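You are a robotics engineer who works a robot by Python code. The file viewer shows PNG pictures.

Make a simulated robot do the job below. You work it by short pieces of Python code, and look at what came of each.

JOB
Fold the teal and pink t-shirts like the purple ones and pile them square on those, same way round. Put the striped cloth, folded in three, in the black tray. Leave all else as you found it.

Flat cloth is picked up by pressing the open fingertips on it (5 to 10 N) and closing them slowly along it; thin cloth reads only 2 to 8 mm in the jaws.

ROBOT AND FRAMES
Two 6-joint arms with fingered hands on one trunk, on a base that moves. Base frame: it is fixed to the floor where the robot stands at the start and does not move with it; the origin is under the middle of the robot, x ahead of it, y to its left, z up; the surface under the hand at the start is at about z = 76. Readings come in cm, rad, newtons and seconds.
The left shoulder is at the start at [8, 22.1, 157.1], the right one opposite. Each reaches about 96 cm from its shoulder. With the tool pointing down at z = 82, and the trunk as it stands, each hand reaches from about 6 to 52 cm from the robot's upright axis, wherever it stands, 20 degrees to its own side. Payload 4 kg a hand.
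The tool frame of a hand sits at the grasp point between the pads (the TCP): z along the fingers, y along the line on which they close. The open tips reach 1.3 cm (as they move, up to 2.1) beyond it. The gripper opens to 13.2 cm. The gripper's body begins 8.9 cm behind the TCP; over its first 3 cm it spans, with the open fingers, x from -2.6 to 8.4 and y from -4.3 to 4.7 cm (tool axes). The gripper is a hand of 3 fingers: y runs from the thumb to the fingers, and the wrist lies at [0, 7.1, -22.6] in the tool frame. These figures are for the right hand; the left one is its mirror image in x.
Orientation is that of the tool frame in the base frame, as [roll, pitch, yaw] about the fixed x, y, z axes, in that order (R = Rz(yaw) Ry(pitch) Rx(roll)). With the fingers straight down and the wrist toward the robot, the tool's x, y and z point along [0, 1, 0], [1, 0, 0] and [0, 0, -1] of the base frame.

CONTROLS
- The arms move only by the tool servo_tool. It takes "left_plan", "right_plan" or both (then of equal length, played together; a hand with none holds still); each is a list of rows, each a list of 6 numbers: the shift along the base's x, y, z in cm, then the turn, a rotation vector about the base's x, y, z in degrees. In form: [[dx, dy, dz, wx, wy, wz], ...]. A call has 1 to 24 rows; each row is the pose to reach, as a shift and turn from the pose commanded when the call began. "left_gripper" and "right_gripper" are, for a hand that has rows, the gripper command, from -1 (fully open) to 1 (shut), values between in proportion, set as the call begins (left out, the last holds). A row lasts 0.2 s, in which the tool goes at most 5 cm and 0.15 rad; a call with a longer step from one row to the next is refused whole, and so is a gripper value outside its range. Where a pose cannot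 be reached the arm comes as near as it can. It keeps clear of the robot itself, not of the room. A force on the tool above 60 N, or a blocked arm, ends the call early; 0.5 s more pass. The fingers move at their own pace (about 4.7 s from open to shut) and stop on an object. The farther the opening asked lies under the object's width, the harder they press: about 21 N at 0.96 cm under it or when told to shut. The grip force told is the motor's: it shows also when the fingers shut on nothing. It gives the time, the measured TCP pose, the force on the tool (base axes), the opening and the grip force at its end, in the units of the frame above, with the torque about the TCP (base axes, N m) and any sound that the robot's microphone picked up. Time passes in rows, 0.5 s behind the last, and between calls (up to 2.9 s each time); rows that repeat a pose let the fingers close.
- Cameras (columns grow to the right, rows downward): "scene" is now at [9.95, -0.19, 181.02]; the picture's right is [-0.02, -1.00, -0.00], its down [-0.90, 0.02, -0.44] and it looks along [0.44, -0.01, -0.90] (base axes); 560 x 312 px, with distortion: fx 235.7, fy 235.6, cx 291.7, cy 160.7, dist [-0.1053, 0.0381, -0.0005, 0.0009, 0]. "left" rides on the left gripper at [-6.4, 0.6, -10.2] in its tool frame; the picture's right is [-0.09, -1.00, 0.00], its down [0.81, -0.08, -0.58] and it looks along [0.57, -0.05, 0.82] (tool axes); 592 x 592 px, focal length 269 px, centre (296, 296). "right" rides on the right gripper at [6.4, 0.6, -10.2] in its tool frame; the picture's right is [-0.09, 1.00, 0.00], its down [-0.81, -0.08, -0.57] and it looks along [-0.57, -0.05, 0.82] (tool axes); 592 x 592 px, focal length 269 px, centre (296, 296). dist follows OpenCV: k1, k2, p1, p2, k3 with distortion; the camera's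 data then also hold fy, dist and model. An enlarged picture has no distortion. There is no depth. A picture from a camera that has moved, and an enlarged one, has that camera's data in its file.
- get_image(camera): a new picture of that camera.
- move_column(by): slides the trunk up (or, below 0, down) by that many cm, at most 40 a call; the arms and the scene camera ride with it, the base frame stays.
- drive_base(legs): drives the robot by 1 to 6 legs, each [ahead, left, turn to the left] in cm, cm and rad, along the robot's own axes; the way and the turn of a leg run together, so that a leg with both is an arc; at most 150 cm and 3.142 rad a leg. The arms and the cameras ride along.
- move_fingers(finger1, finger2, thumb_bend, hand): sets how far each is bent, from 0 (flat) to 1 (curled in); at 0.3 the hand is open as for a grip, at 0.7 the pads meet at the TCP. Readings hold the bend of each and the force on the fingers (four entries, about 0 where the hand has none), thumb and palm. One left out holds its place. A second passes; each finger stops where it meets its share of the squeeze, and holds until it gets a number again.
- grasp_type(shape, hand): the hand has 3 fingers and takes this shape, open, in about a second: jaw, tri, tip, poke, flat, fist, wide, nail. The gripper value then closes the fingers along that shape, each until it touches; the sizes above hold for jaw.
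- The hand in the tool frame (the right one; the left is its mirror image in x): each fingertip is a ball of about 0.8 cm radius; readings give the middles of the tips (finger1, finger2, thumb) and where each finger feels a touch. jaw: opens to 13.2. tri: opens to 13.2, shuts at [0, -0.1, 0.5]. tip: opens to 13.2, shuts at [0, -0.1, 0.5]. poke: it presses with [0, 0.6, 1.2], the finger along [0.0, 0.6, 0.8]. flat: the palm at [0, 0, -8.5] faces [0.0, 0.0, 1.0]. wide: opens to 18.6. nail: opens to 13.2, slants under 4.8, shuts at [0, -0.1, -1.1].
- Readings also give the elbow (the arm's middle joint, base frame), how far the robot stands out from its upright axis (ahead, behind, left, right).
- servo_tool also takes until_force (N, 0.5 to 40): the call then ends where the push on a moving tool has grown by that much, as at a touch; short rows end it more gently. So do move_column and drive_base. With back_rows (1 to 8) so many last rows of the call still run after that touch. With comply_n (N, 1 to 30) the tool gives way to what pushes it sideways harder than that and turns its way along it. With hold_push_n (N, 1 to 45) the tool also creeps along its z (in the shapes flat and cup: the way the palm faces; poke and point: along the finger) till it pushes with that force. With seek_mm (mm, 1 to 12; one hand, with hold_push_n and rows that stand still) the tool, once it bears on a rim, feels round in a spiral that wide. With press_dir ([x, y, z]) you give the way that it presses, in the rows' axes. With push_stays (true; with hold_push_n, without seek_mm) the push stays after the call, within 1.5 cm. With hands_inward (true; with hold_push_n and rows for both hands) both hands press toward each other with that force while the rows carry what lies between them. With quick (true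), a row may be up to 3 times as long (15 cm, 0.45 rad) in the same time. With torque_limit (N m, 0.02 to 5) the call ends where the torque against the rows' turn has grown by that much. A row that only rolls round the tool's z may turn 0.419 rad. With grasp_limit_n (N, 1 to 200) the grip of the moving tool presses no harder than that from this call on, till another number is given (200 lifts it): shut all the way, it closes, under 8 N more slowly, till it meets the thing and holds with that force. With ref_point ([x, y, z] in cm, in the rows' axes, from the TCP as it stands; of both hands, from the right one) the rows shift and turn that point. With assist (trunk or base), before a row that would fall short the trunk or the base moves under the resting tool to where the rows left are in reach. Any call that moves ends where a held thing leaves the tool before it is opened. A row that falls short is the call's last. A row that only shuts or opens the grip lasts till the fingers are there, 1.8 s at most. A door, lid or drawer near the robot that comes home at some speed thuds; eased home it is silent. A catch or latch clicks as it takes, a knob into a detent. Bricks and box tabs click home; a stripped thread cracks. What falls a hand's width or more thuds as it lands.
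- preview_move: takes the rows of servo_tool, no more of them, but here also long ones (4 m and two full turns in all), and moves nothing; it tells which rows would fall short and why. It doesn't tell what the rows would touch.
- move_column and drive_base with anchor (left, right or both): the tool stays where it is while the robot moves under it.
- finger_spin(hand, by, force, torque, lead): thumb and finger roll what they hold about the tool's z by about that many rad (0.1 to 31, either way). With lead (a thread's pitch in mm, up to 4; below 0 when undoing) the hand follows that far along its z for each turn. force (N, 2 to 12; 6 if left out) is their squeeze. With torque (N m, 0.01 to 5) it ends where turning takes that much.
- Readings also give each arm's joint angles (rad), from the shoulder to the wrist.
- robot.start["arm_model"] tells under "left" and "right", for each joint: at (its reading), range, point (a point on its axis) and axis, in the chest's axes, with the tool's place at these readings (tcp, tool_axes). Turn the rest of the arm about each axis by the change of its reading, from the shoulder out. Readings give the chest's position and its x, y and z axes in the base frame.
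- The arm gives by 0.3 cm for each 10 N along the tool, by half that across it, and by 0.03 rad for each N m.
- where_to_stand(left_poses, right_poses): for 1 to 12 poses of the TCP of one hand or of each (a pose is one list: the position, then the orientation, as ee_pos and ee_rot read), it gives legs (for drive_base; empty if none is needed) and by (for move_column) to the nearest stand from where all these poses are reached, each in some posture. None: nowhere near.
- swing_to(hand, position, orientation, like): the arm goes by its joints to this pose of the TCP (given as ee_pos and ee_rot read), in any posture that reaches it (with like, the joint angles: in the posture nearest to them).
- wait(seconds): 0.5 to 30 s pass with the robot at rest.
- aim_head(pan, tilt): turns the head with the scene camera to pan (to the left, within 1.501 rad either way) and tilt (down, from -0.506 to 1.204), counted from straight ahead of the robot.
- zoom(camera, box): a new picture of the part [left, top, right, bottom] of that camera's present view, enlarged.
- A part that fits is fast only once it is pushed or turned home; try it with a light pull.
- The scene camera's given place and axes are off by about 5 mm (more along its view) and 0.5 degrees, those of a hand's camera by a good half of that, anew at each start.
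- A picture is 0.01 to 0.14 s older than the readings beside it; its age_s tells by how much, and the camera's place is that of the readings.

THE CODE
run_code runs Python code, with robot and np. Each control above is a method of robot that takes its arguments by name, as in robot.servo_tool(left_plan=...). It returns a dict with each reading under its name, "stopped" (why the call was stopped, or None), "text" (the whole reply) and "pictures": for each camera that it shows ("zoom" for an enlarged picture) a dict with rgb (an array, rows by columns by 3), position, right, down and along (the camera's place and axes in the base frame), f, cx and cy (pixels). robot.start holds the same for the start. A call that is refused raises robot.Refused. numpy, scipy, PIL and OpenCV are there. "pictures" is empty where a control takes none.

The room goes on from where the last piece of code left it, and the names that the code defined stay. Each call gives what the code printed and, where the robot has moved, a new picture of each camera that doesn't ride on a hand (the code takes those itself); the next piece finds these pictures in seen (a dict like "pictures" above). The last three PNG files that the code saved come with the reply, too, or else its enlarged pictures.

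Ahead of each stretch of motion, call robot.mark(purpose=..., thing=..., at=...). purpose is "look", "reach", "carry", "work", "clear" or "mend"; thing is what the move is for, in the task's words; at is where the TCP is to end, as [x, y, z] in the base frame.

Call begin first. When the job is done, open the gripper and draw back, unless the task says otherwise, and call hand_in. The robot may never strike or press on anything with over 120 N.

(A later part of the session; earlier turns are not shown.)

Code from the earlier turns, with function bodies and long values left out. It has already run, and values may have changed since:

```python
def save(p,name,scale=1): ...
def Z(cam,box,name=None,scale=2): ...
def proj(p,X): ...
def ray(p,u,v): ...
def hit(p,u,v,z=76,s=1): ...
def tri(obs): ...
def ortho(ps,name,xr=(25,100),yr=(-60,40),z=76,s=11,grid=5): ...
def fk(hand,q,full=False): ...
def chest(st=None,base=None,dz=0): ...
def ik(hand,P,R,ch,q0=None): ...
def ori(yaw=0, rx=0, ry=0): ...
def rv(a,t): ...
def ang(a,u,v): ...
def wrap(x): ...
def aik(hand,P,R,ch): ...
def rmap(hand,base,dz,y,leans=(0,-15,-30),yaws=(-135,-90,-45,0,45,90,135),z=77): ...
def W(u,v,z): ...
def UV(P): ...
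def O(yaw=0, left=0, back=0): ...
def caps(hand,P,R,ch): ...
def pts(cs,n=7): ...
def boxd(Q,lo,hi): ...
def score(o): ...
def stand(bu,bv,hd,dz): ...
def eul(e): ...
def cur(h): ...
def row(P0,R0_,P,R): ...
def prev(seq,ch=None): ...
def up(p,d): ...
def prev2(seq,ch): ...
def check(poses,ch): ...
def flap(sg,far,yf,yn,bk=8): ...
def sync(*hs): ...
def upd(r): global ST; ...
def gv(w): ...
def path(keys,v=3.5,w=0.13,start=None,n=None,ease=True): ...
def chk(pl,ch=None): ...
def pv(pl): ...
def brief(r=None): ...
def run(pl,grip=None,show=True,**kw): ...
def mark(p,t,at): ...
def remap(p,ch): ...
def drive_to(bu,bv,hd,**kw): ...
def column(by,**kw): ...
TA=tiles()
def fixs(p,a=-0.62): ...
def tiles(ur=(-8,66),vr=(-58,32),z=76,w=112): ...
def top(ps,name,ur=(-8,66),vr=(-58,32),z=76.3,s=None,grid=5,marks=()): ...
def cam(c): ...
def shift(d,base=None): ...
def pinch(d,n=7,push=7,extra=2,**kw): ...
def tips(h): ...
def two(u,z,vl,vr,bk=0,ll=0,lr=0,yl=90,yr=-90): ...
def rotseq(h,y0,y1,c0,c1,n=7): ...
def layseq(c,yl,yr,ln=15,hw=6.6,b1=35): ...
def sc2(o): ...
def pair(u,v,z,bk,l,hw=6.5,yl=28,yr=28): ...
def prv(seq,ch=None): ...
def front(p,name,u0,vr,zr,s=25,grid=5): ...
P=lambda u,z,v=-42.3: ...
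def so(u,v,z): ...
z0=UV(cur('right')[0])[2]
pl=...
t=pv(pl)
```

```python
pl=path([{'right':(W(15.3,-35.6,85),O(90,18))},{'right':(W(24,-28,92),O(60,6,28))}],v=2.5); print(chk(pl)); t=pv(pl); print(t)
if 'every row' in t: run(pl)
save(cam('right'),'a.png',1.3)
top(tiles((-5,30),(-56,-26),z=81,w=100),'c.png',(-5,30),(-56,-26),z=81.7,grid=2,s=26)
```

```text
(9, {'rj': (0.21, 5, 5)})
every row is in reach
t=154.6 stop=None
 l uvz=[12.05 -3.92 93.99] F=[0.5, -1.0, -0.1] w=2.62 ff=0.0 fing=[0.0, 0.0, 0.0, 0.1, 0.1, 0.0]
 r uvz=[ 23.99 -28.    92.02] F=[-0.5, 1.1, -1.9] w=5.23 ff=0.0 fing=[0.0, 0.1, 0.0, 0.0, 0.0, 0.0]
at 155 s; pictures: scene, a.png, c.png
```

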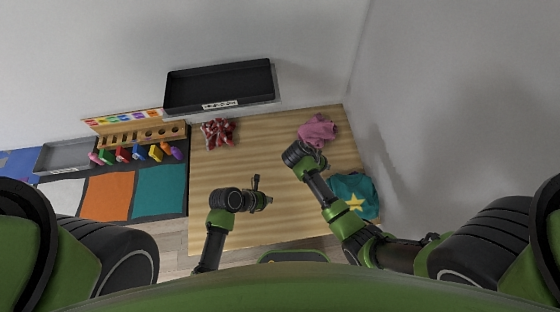

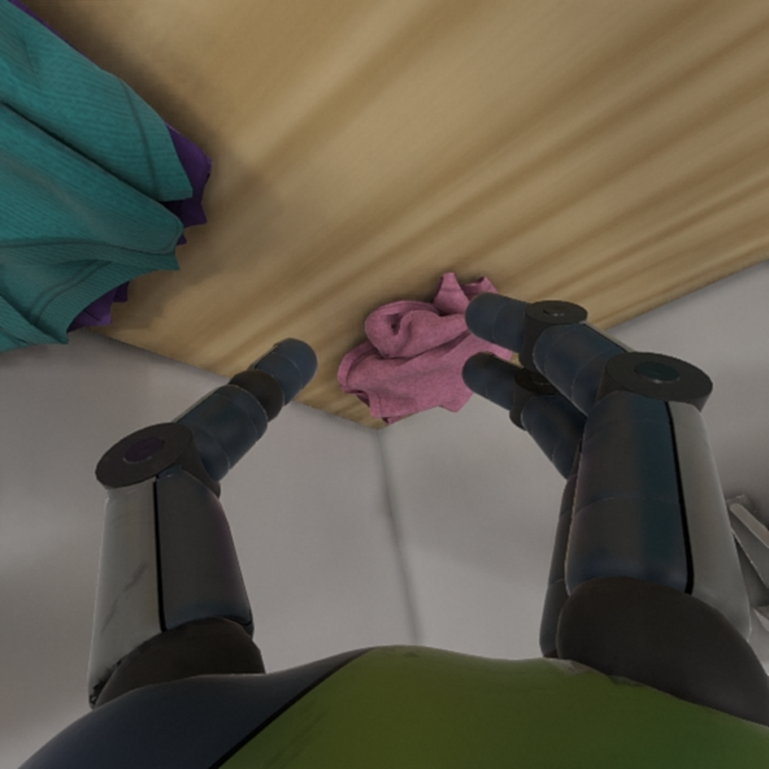

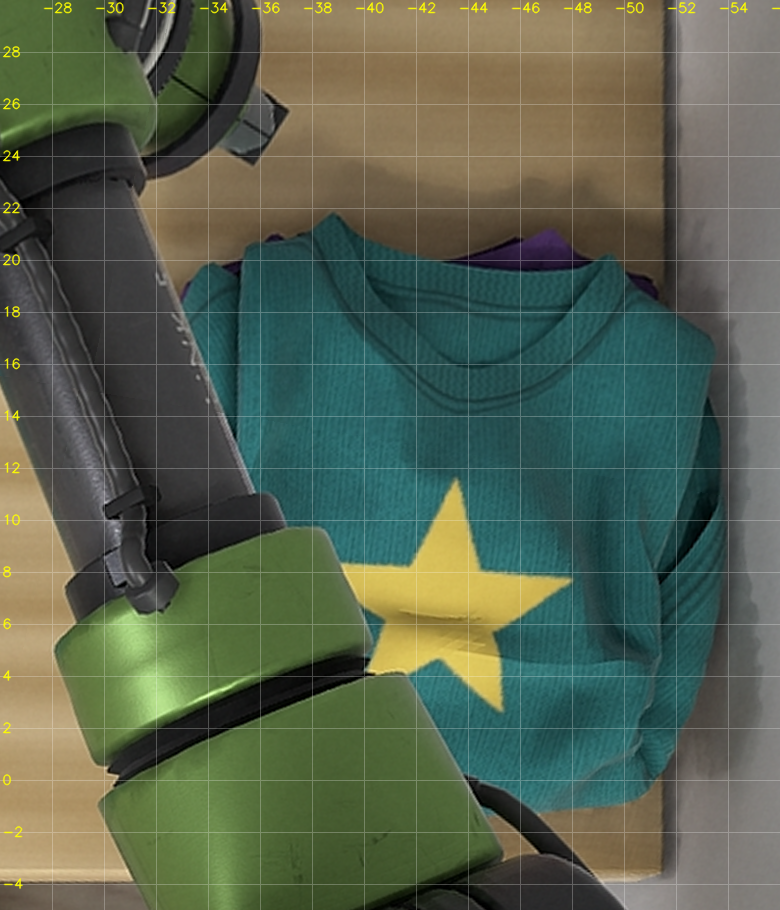

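```python
sync(); ch3=stand(-17,-12,-8,-16)
pre={'left':(W(27,2,92),O(80,0,40)),'right':(W(46,-42,91),O(90,5,32))}
print(check(pre,ch3), check({'right':(W(51,-44,80),O(90,0,15))},ch3))
tg=remap(pre,ch3); print({h:UV(v[0]) for h,v in tg.items()})
pl=path([tg],v=3.5); print(chk(pl)); t=pv(pl); print(t)
if 'every row' in t:
    mark('reach','pink t-shirt',W(51,-44,81))
    run(pl,grip={'right':3.5})
    drive_to(-17,-12,-8); column(-13); brief()
    save(cam('right'),'a.png',1.5)
    top(tiles((34,64),(-54,-20),z=78,w=100),'c.png',(34,64),(-54,-20),z=79,grid=2,s=28)
```

```text
{'lj': 0.28, 'li': 3, 'lwall': 35.1, 'lshelf': 15.7, 'ltab': 20.6, 'lbody': 7.0, 'rj': 0.64, 'ri': 5, 'rwall': 8.3, 'rshelf': 11.9, 'rtab': 20.3, 'rbody': 15.5, 'arms': 27.3} {'rj': 0.67, 'ri': 3, 'rwall': 5.5, 'rshelf': 14.1, 'rtab': 10.4, 'rbody': 19.9}
{'left': array([ 18.24,   2.19, 105.05]), 'right': array([ 37.16, -41.84, 104.12])}
(8, {})
every row is in reach
t=157.6 stop=None
 l uvz=[ 18.17   2.15 105.07] F=[0.4, -1.9, -0.5] w=2.62 ff=0.0 fing=[0.1, 0.1, 0.0, 0.0, 0.1, 0.1]
 r uvz=[ 37.19 -41.82 104.12] F=[-0.1, 0.9, -2.0] w=3.53 ff=0.1 fing=[0.0, 0.1, 0.0, 0.1, 0.1, 0.0]
base [-16.83 -12.21   0.  ] -8.0666490987575 None
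chest [20.06, -6.45, 141.1] None
t=161.8 stop=None
 l uvz=[27.3   1.58 92.15] F=[1.3, -1.3, 0.4] w=2.62 ff=0.1 fing=[0.1, 0.0, 0.0, 0.1, 0.0, 0.0]
 r uvz=[ 46.37 -42.35  91.14] F=[-0.2, 0.9, -1.3] w=3.53 ff=0.0 fing=[0.0, 0.0, 0.0, 0.1, 0.0, 0.0]
at 162 s; pictures: scene, a.png, c.png
```

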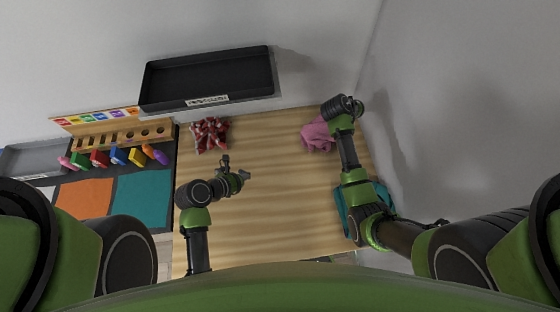

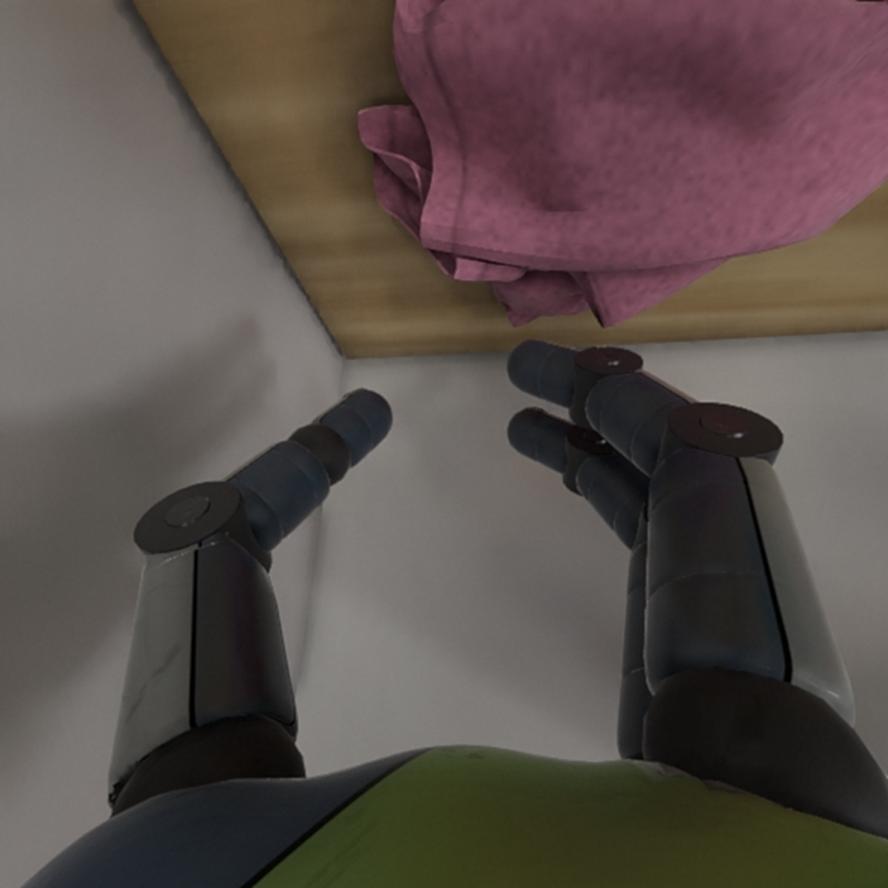

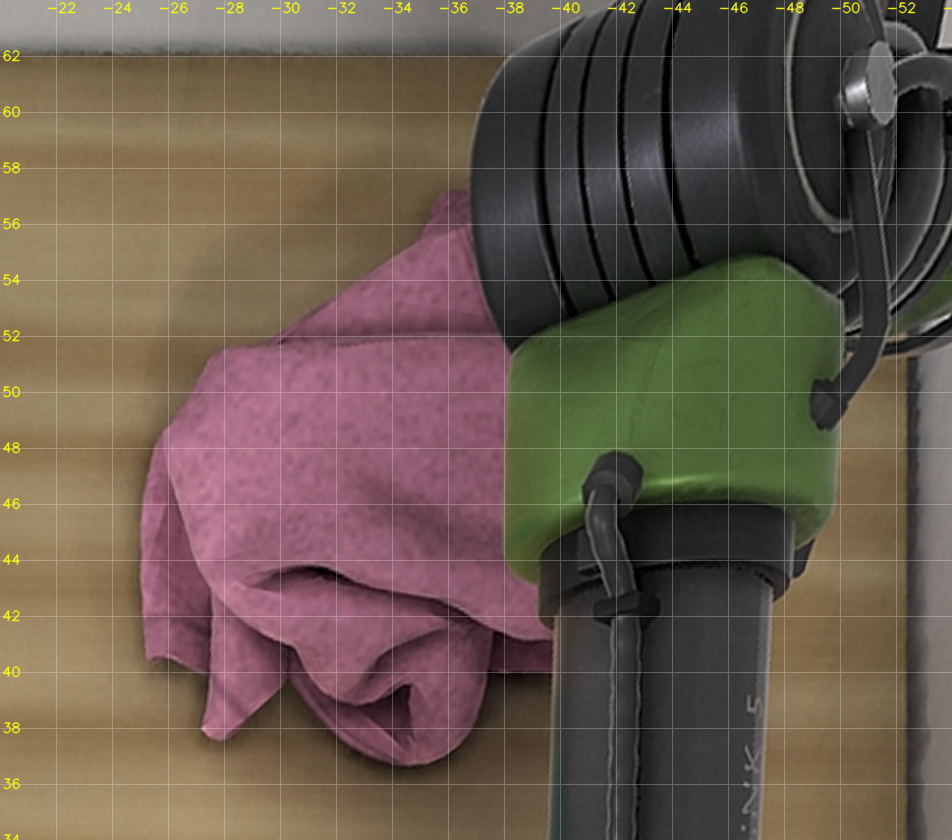

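```python
R_=cam('right')
zr=Z('right',[225,55,385,215],'a.png',1.6)
TAs=fixs(TA[0])
def soA(u,v,z):
    c=proj(TAs,W(u,v,z)); return (TAs,c[0],c[1])
for nm,rp,sp in [('cornerA',(422,243),(51.0,-45.1)),('B',(455,277),(52.7,-44.2)),('C',(360,112),(44.6,-46)),('far tip',(604,324),(56.8,-36.6))]:
    X,e=tri([(R_,rp[0]/1.5,rp[1]/1.5),soA(*sp,78)]); print(nm,UV(X),e)
```

```text
cornerA [ 48.15 -43.73  81.7 ] [0.01, 0.01]
B [ 48.57 -42.3   83.3 ] [0.02, 0.02]
C [ 45.32 -46.23  77.07] [0.15, 0.15]
far tip [ 52.79 -35.2   82.89] [0.01, 0.01]
at 162 s; pictures: a.png
```

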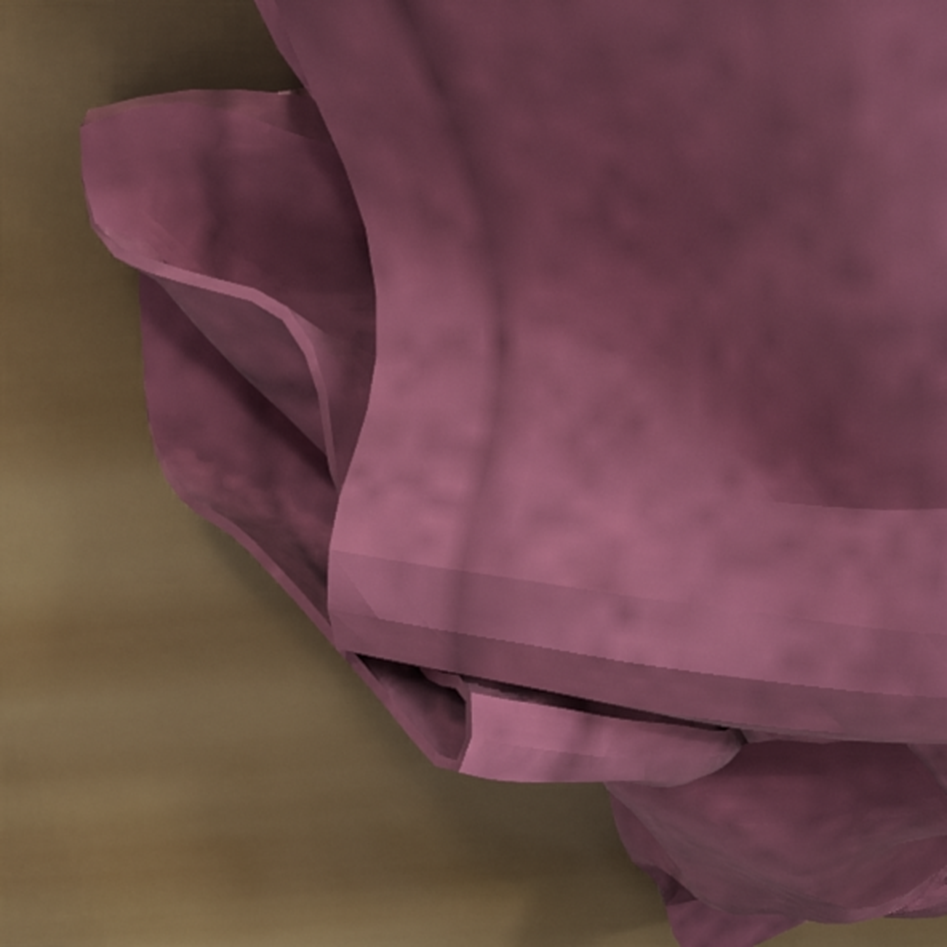

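```python
Z('right',[310,140,440,250],'a.png',1.6)
Z('scene',[296,112,336,158],'b.png',2)
save(cam('left'),'c.png',1.4)
```

```text
at 162 s; pictures: a.png, b.png, c.png
```

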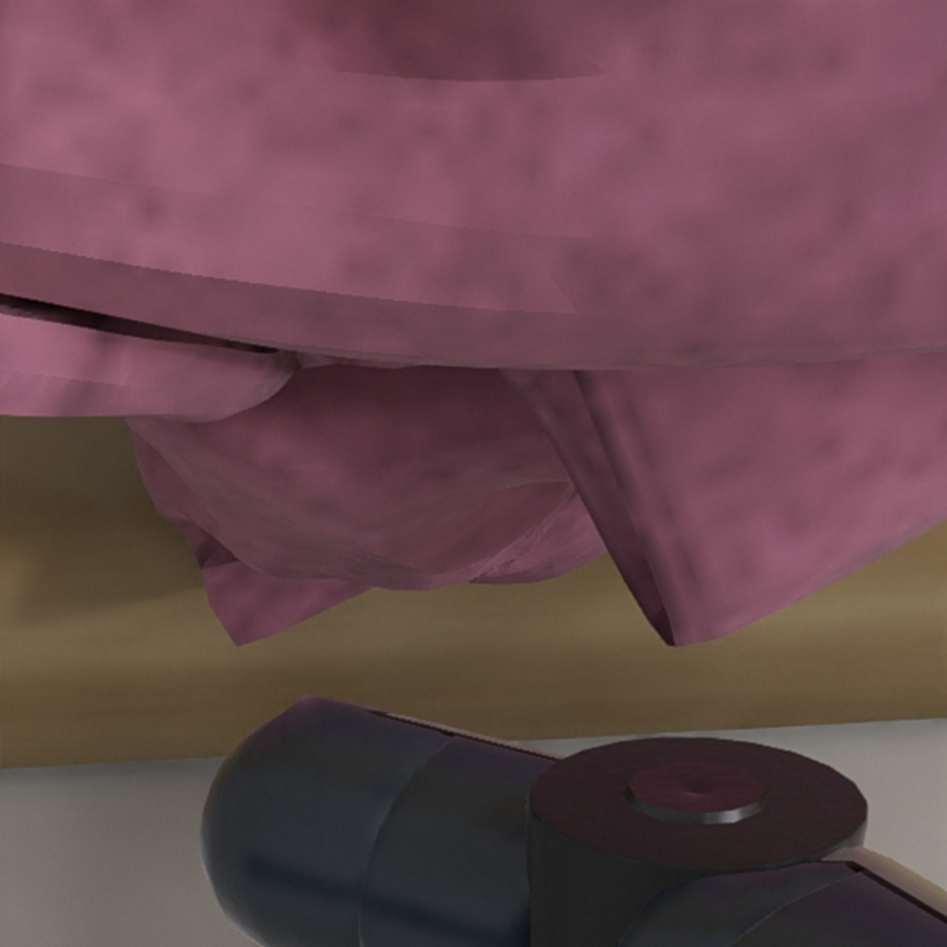

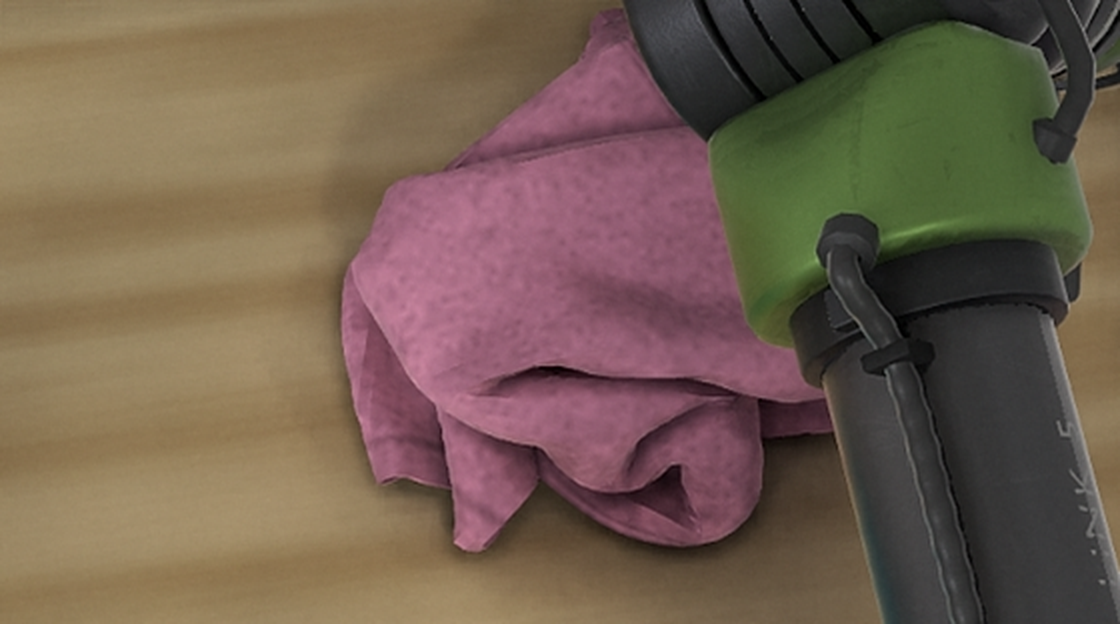

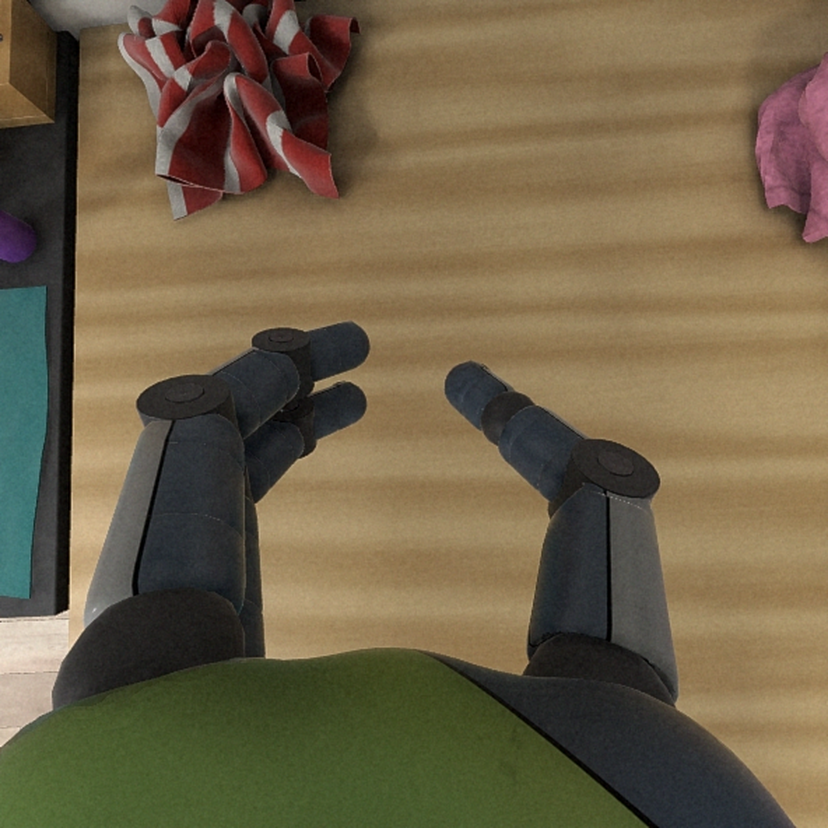

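```python
sync()
pl=path([{'right':(W(47.6,-43,86),O(90,3,20))},{'right':(W(47.8,-43,80.8),O(90,0,14))}],v=1.8); print(chk(pl)); t=pv(pl); print(t)
if 'every row' in t:
    r=run(pl); print(tips('right'))
    Z('right',[150,110,450,400],'a.png',1.5)
```

```text
(7, {})
every row is in reach
t=163.8 stop=None
 l uvz=[27.27  1.58 92.07] F=[1.4, -1.0, 0.4] w=2.62 ff=0.0 fing=[0.0, 0.0, 0.0, 0.0, 0.0, 0.0]
 r uvz=[ 47.76 -42.97  80.75] F=[0.6, 0.4, -0.3] w=3.53 ff=0.0 fing=[0.0, 0.0, 0.0, 0.0, 0.0, 0.1]
[array([ 46.81, -40.34,  79.79]), array([ 49.09, -40.32,  80.42]), array([ 47.88, -45.73,  80.31])]
at 164 s; pictures: scene, a.png
```

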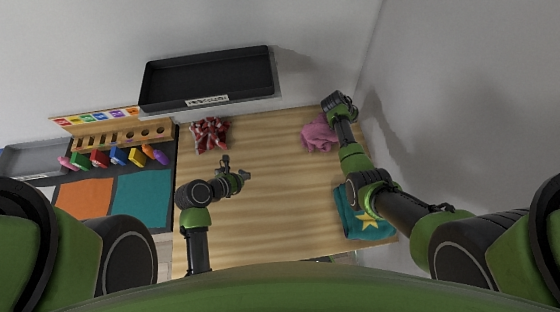

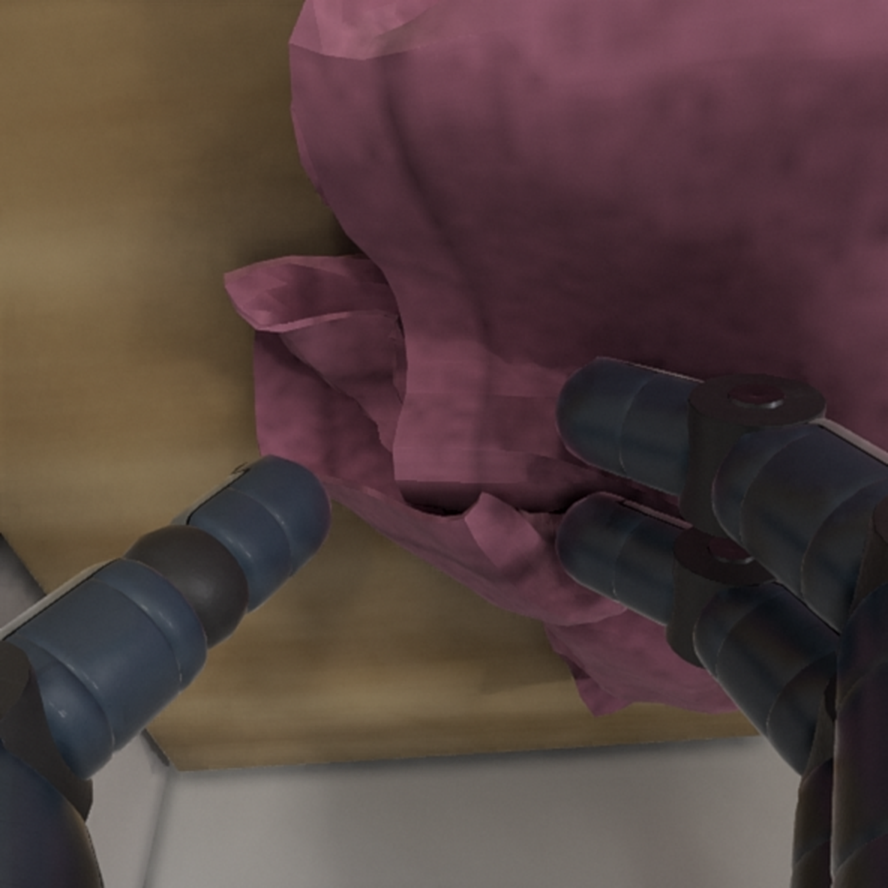

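```python
sync()
pl=[shift({'right':np.array((0,1.0,-0.9))*min(1,(i+1)/6)}) for i in range(8)]
run(pl,grip={'right':0})
mark('work','pink t-shirt',W(25,-12,128))
pl=path([{'right':(W(45,-40,87),O(90,3,25))},{'right':(W(39,-35,98),O(90,5,48))}],v=3); print(chk(pl)); t=pv(pl); print(t)
if 'every row' in t: run(pl)
save(cam('right'),'a.png',1.3)
ch=chest(dz=16)
for pos in [(33,-26,122),(26,-14,132)]:
    o=[(round(score(check({'right':(W(*pos),O(y,l,b))},ch)),1),y,l,b) for y in(0,45,90) for l in(-20,0,20) for b in(45,60,75,90)]
    print(pos,sorted(o)[::-1][:8])
```

```text
t=165.9 stop=None
 l uvz=[27.28  1.58 92.06] F=[1.4, -1.2, 0.4] w=2.62 ff=0.0 fing=[0.0, 0.0, 0.0, 0.1, 0.0, 0.0]
 r uvz=[ 47.79 -41.96  79.84] F=[0.1, 0.0, -0.6] w=0.00 ff=21.1 fing=[0.0, 0.0, 0.1, 0.0, 0.0, 0.0]
(9, {})
every row is in reach
t=168.2 stop=None
 l uvz=[27.28  1.59 92.06] F=[1.2, -1.2, 0.2] w=2.62 ff=0.0 fing=[0.0, 0.0, 0.0, 0.0, 0.0, 0.0]
 r uvz=[ 39.04 -35.    97.99] F=[-0.4, 1.0, -3.0] w=0.00 ff=20.5 fing=[0.0, 0.0, 0.1, 0.0, 0.1, 0.1]
(33, -26, 122) [(9.4, 45, -20, 90), (9.0, 90, -20, 75), (9.0, 0, 0, 90), (8.7, 0, -20, 90), (8.6, 45, 0, 75), (8.4, 45, 0, 90), (8.3, 90, 0, 60), (8.3, 90, -20, 90)]
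(26, -14, 132) [(6.3, 90, -20, 90), (4.3, 90, 0, 75), (4.2, 45, 0, 90), (4.1, 90, 0, 90), (3.9, 0, 0, 90), (3.6, 90, -20, 75), (3.6, 0, 20, 90), (3.0, 45, -20, 90)]
at 169 s; pictures: scene, a.png
```

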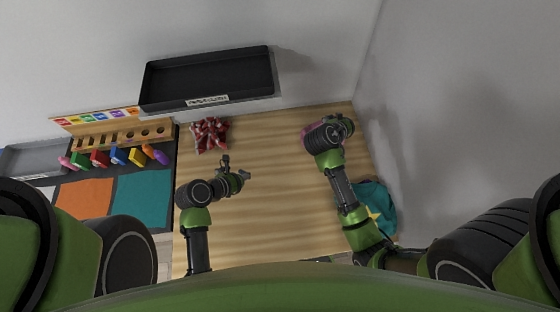

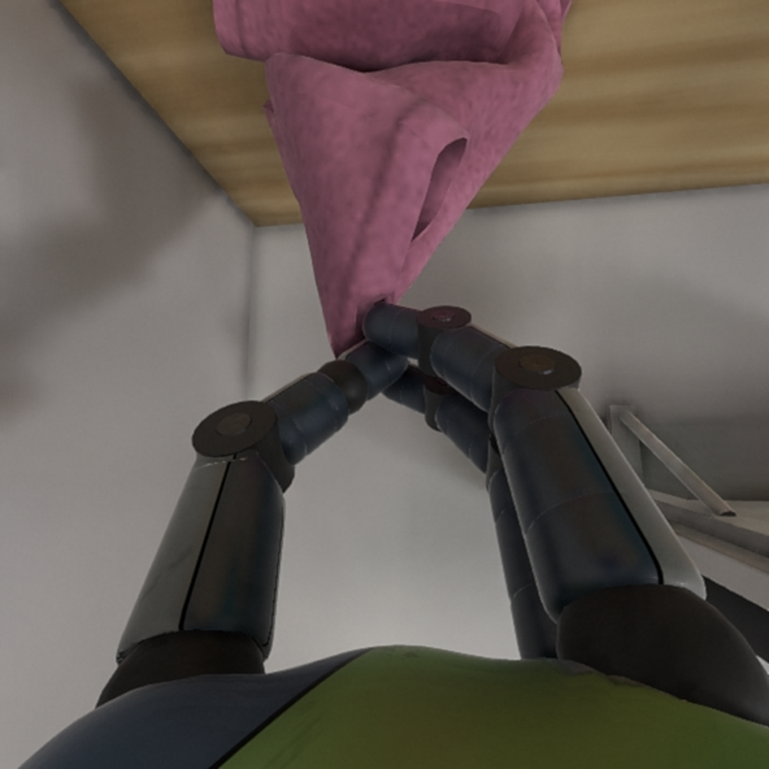

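```python
column(16)
ks=[{'right':(W(35,-30,124),O(90,-5,62))},{'right':(W(30,-16,131),O(90,-15,78))}]
pl=path(ks,v=4); print(chk(pl)); t=pv(pl); print(t)
if 'every row' in t: run(pl)
save(cam('right'),'a.png',1.3); save(cam('left'),'b.png',1.3)
Z('scene',[240,70,380,210],'c.png',2)
```

```text
chest [19.99, -6.42, 157.03] None
(9, {'rj': (0.19, 5, 3)})
every row is in reach
t=174.7 stop=None
 l uvz=[ 27.3    1.63 108.07] F=[0.8, -1.1, -1.1] w=2.62 ff=0.2 fing=[0.0, 0.0, 0.0, 0.0, 0.0, 0.0]
 r uvz=[ 29.96 -15.93 131.12] F=[-1.6, -0.4, -5.0] w=0.00 ff=3.1 fing=[0.0, 0.0, 0.0, 0.0, 0.0, 0.1]
at 175 s; pictures: scene, a.png, b.png, c.png
```

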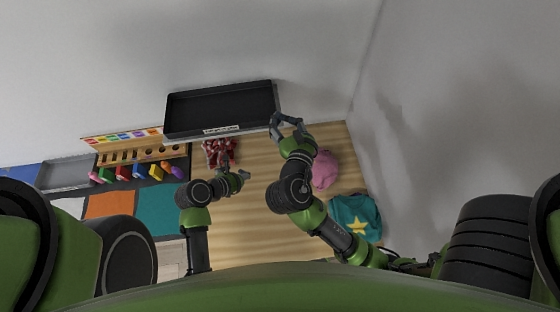

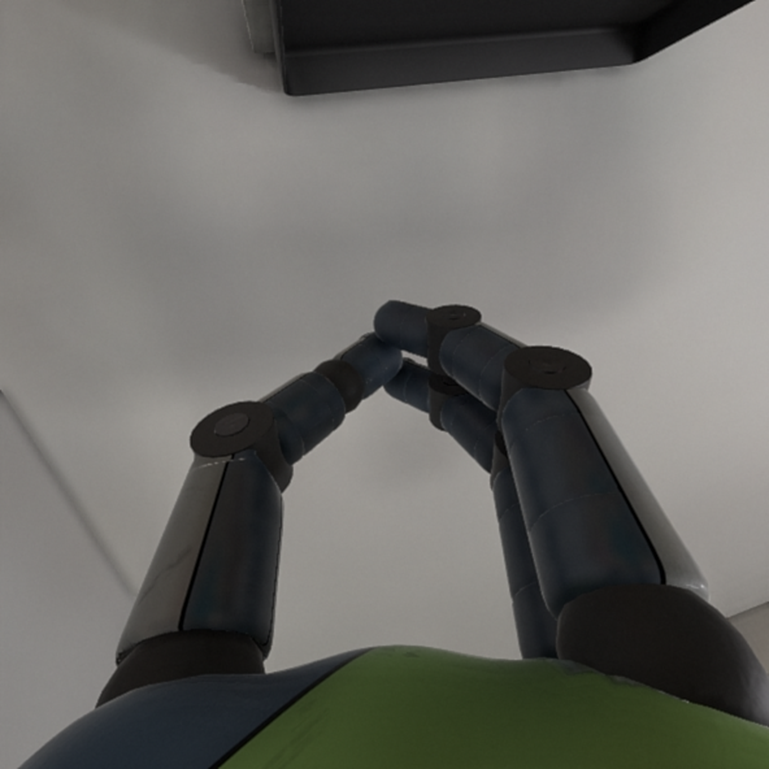

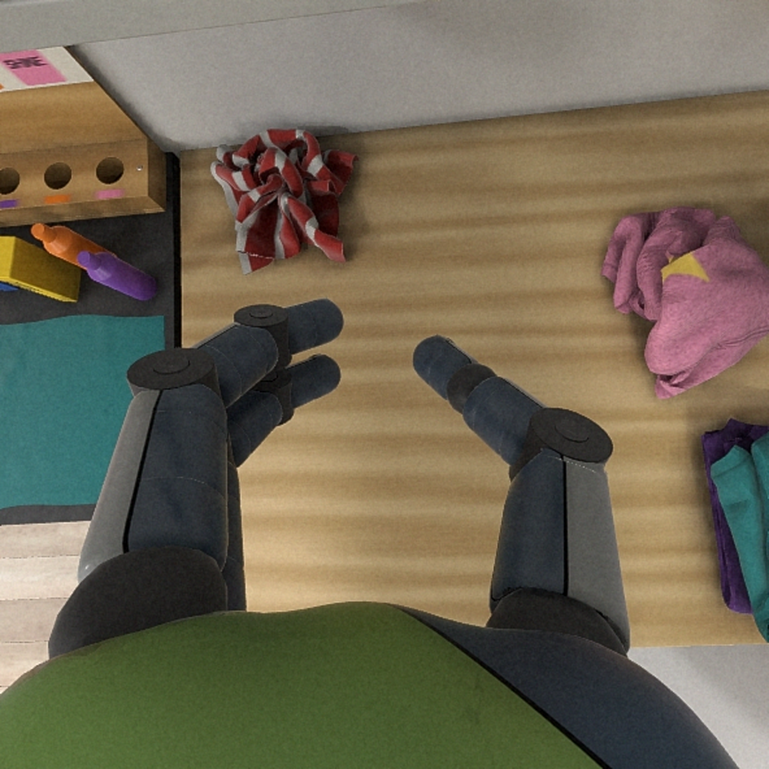

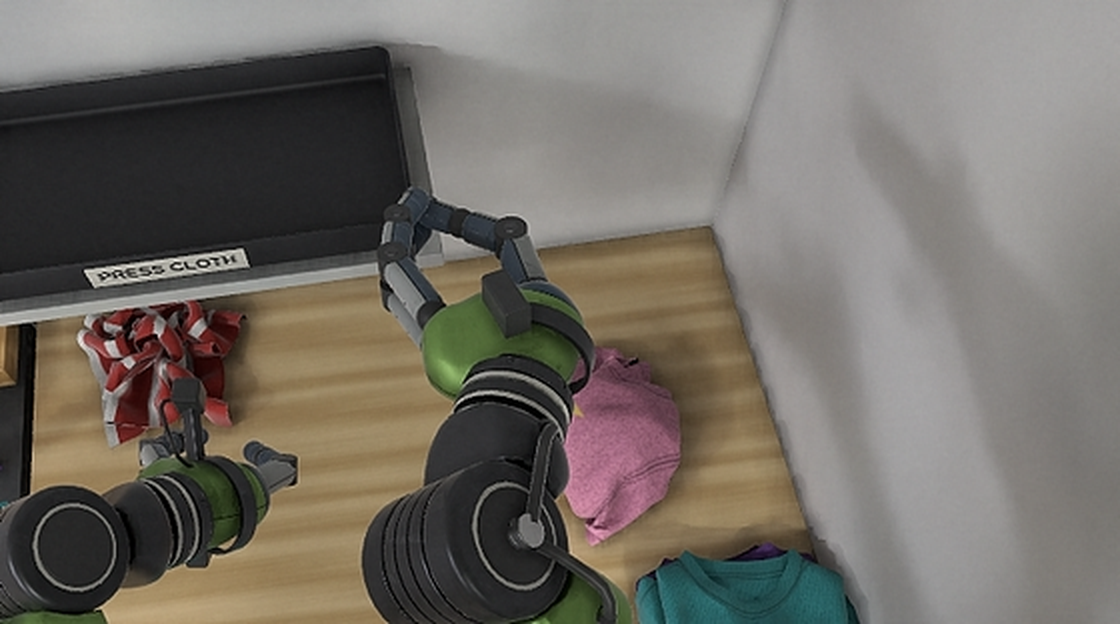

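```python
Z('left',[440,140,592,320],'a.png',1.6)
Z('scene',[296,140,350,198],'b.png',2)
top(tiles((20,56),(-50,-14),z=78,w=100),'c.png',(20,56),(-50,-14),z=78.5,grid=2,s=26)
```

```text
at 175 s; pictures: a.png, b.png, c.png
```

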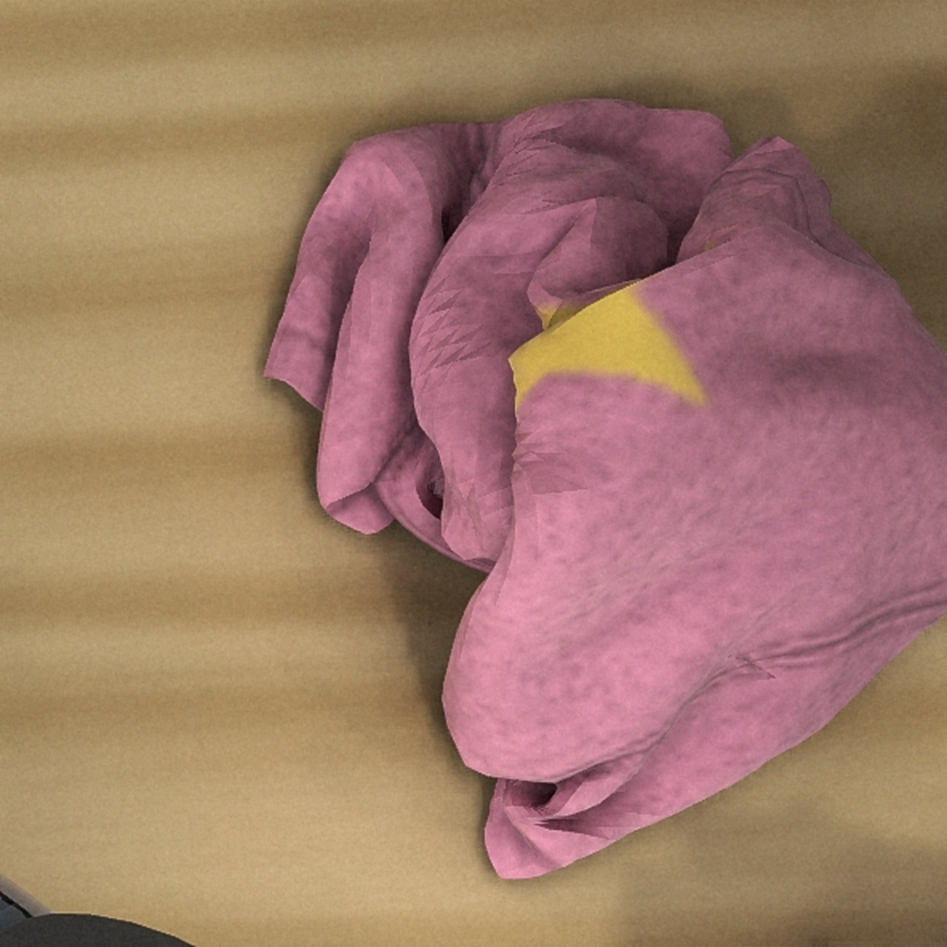

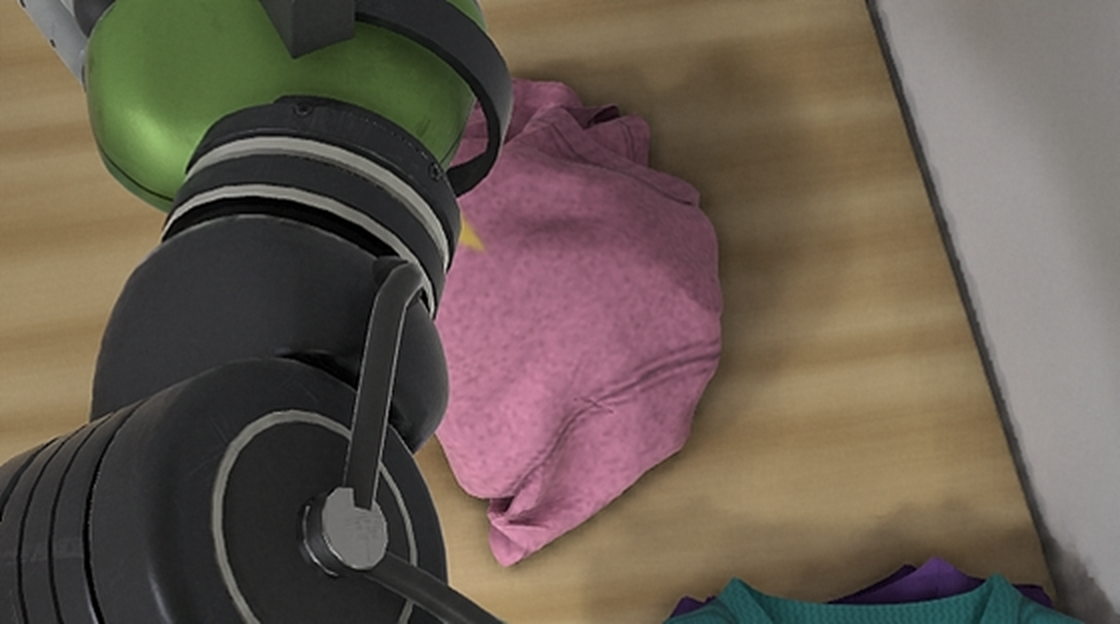

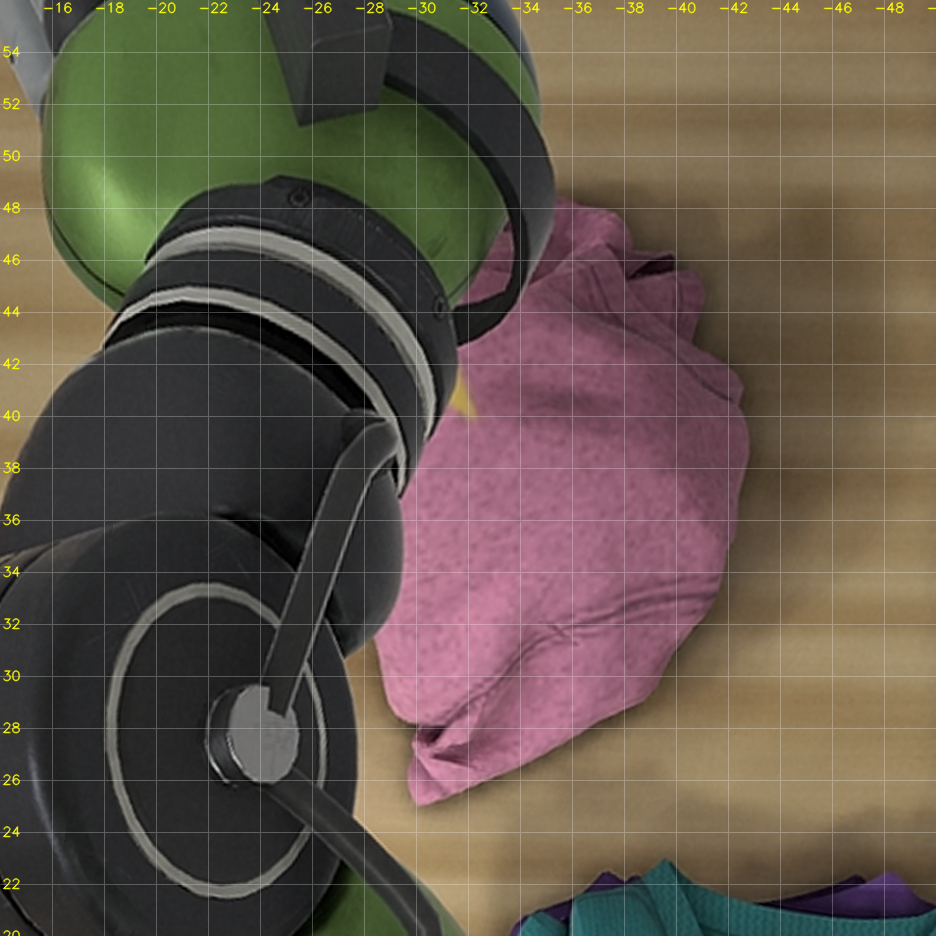

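```python
sync(); mark('mend','pink t-shirt',W(42,-26,79))
ks=[{'right':(W(36,-33,118),O(90,-5,55)),'left':(W(30,-5,107),O(80,0,36))},{'right':(W(41,-39,108),O(90,3,28)),'left':(W(34,-13,105),O(80,5,34))}]
pl=path(ks,v=4); print(chk(pl)); t=pv(pl); print(t)
if 'every row' in t:
    run(pl,grip={'left':5,'right':5}); column(-16)
save(cam('right'),'a.png',1.5); save(cam('left'),'b.png',1.5)
```

```text
(11, {'rj': (0.21, 0, 3)})
every row is in reach
t=178.2 stop=None
 l uvz=[ 33.96 -13.   105.05] F=[0.6, -0.9, -1.1] w=4.89 ff=0.1 fing=[0.1, 0.0, 0.1, 0.0, 0.0, 0.0]
 r uvz=[ 40.96 -39.   107.99] F=[-0.3, 0.6, -1.0] w=4.89 ff=0.0 fing=[0.0, 0.0, 0.0, 0.1, 0.0, 0.0]
chest [20.1, -6.47, 141.05] None
at 181 s; pictures: scene, a.png, b.png
```

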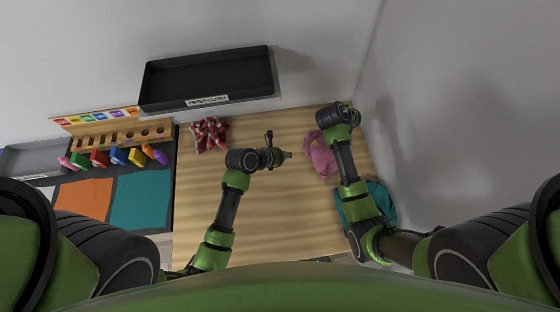

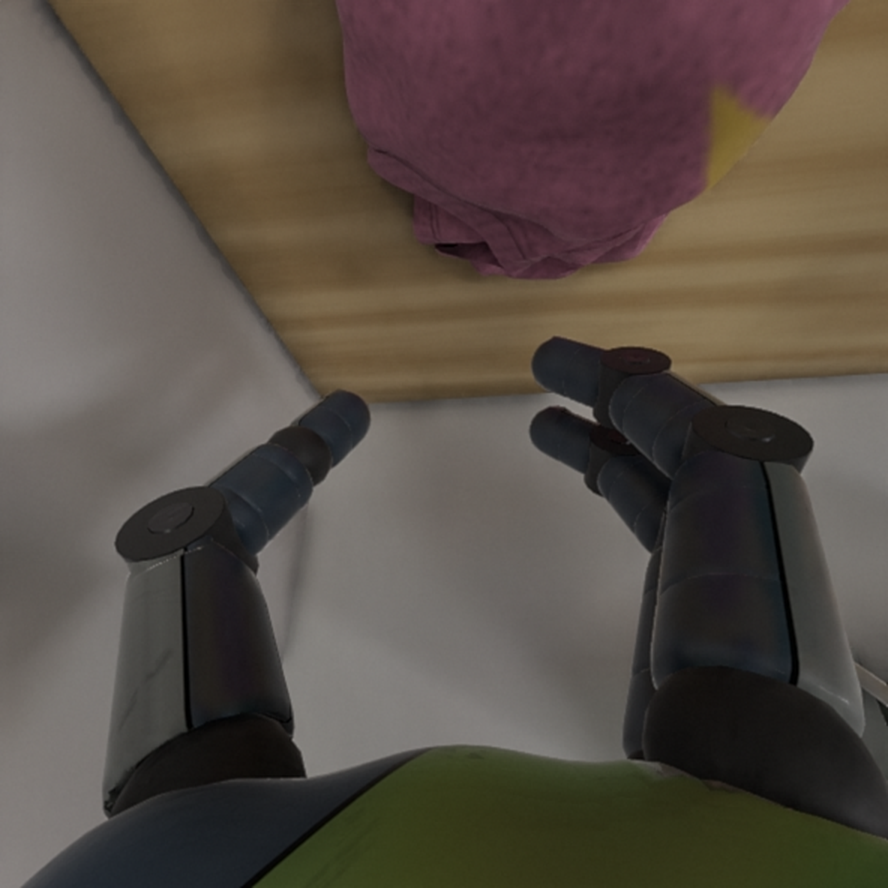

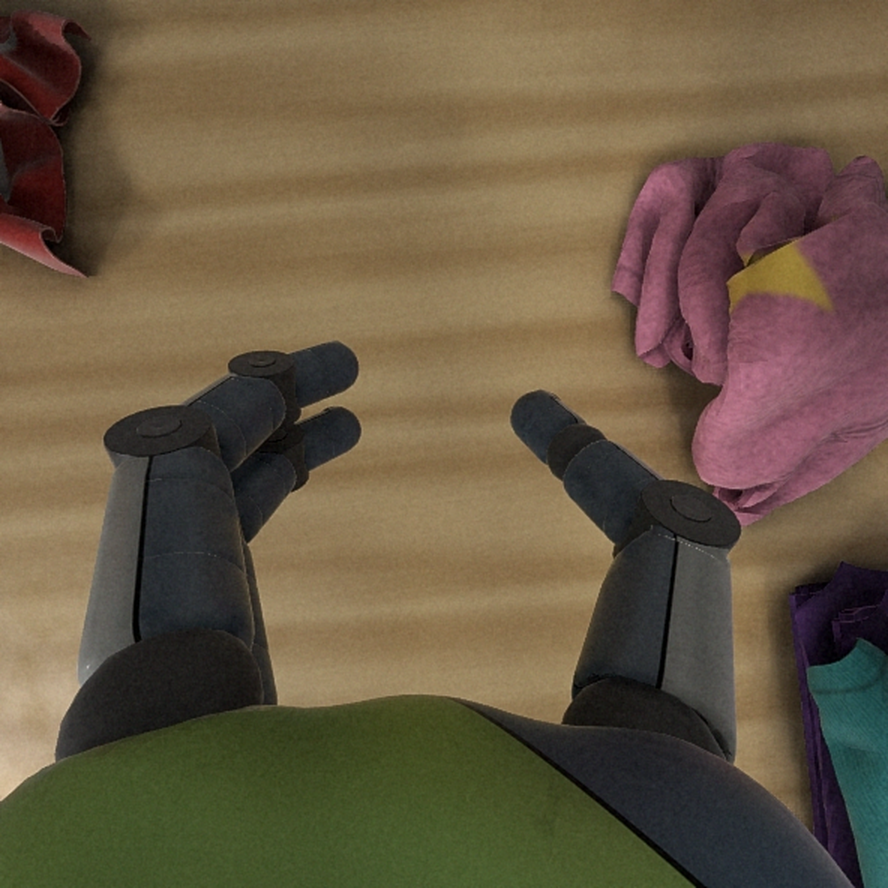

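```python
R_=cam('right'); L=cam('left')
zr=Z('right',[235,70,405,200],'a.png',1.7)
zl=Z('left',[400,85,592,290],'b.png',1.7)
top(tiles((20,56),(-50,-14),z=78,w=100),'c.png',(20,56),(-50,-14),z=78,grid=2,s=26)
```

```text
at 181 s; pictures: a.png, b.png, c.png
```

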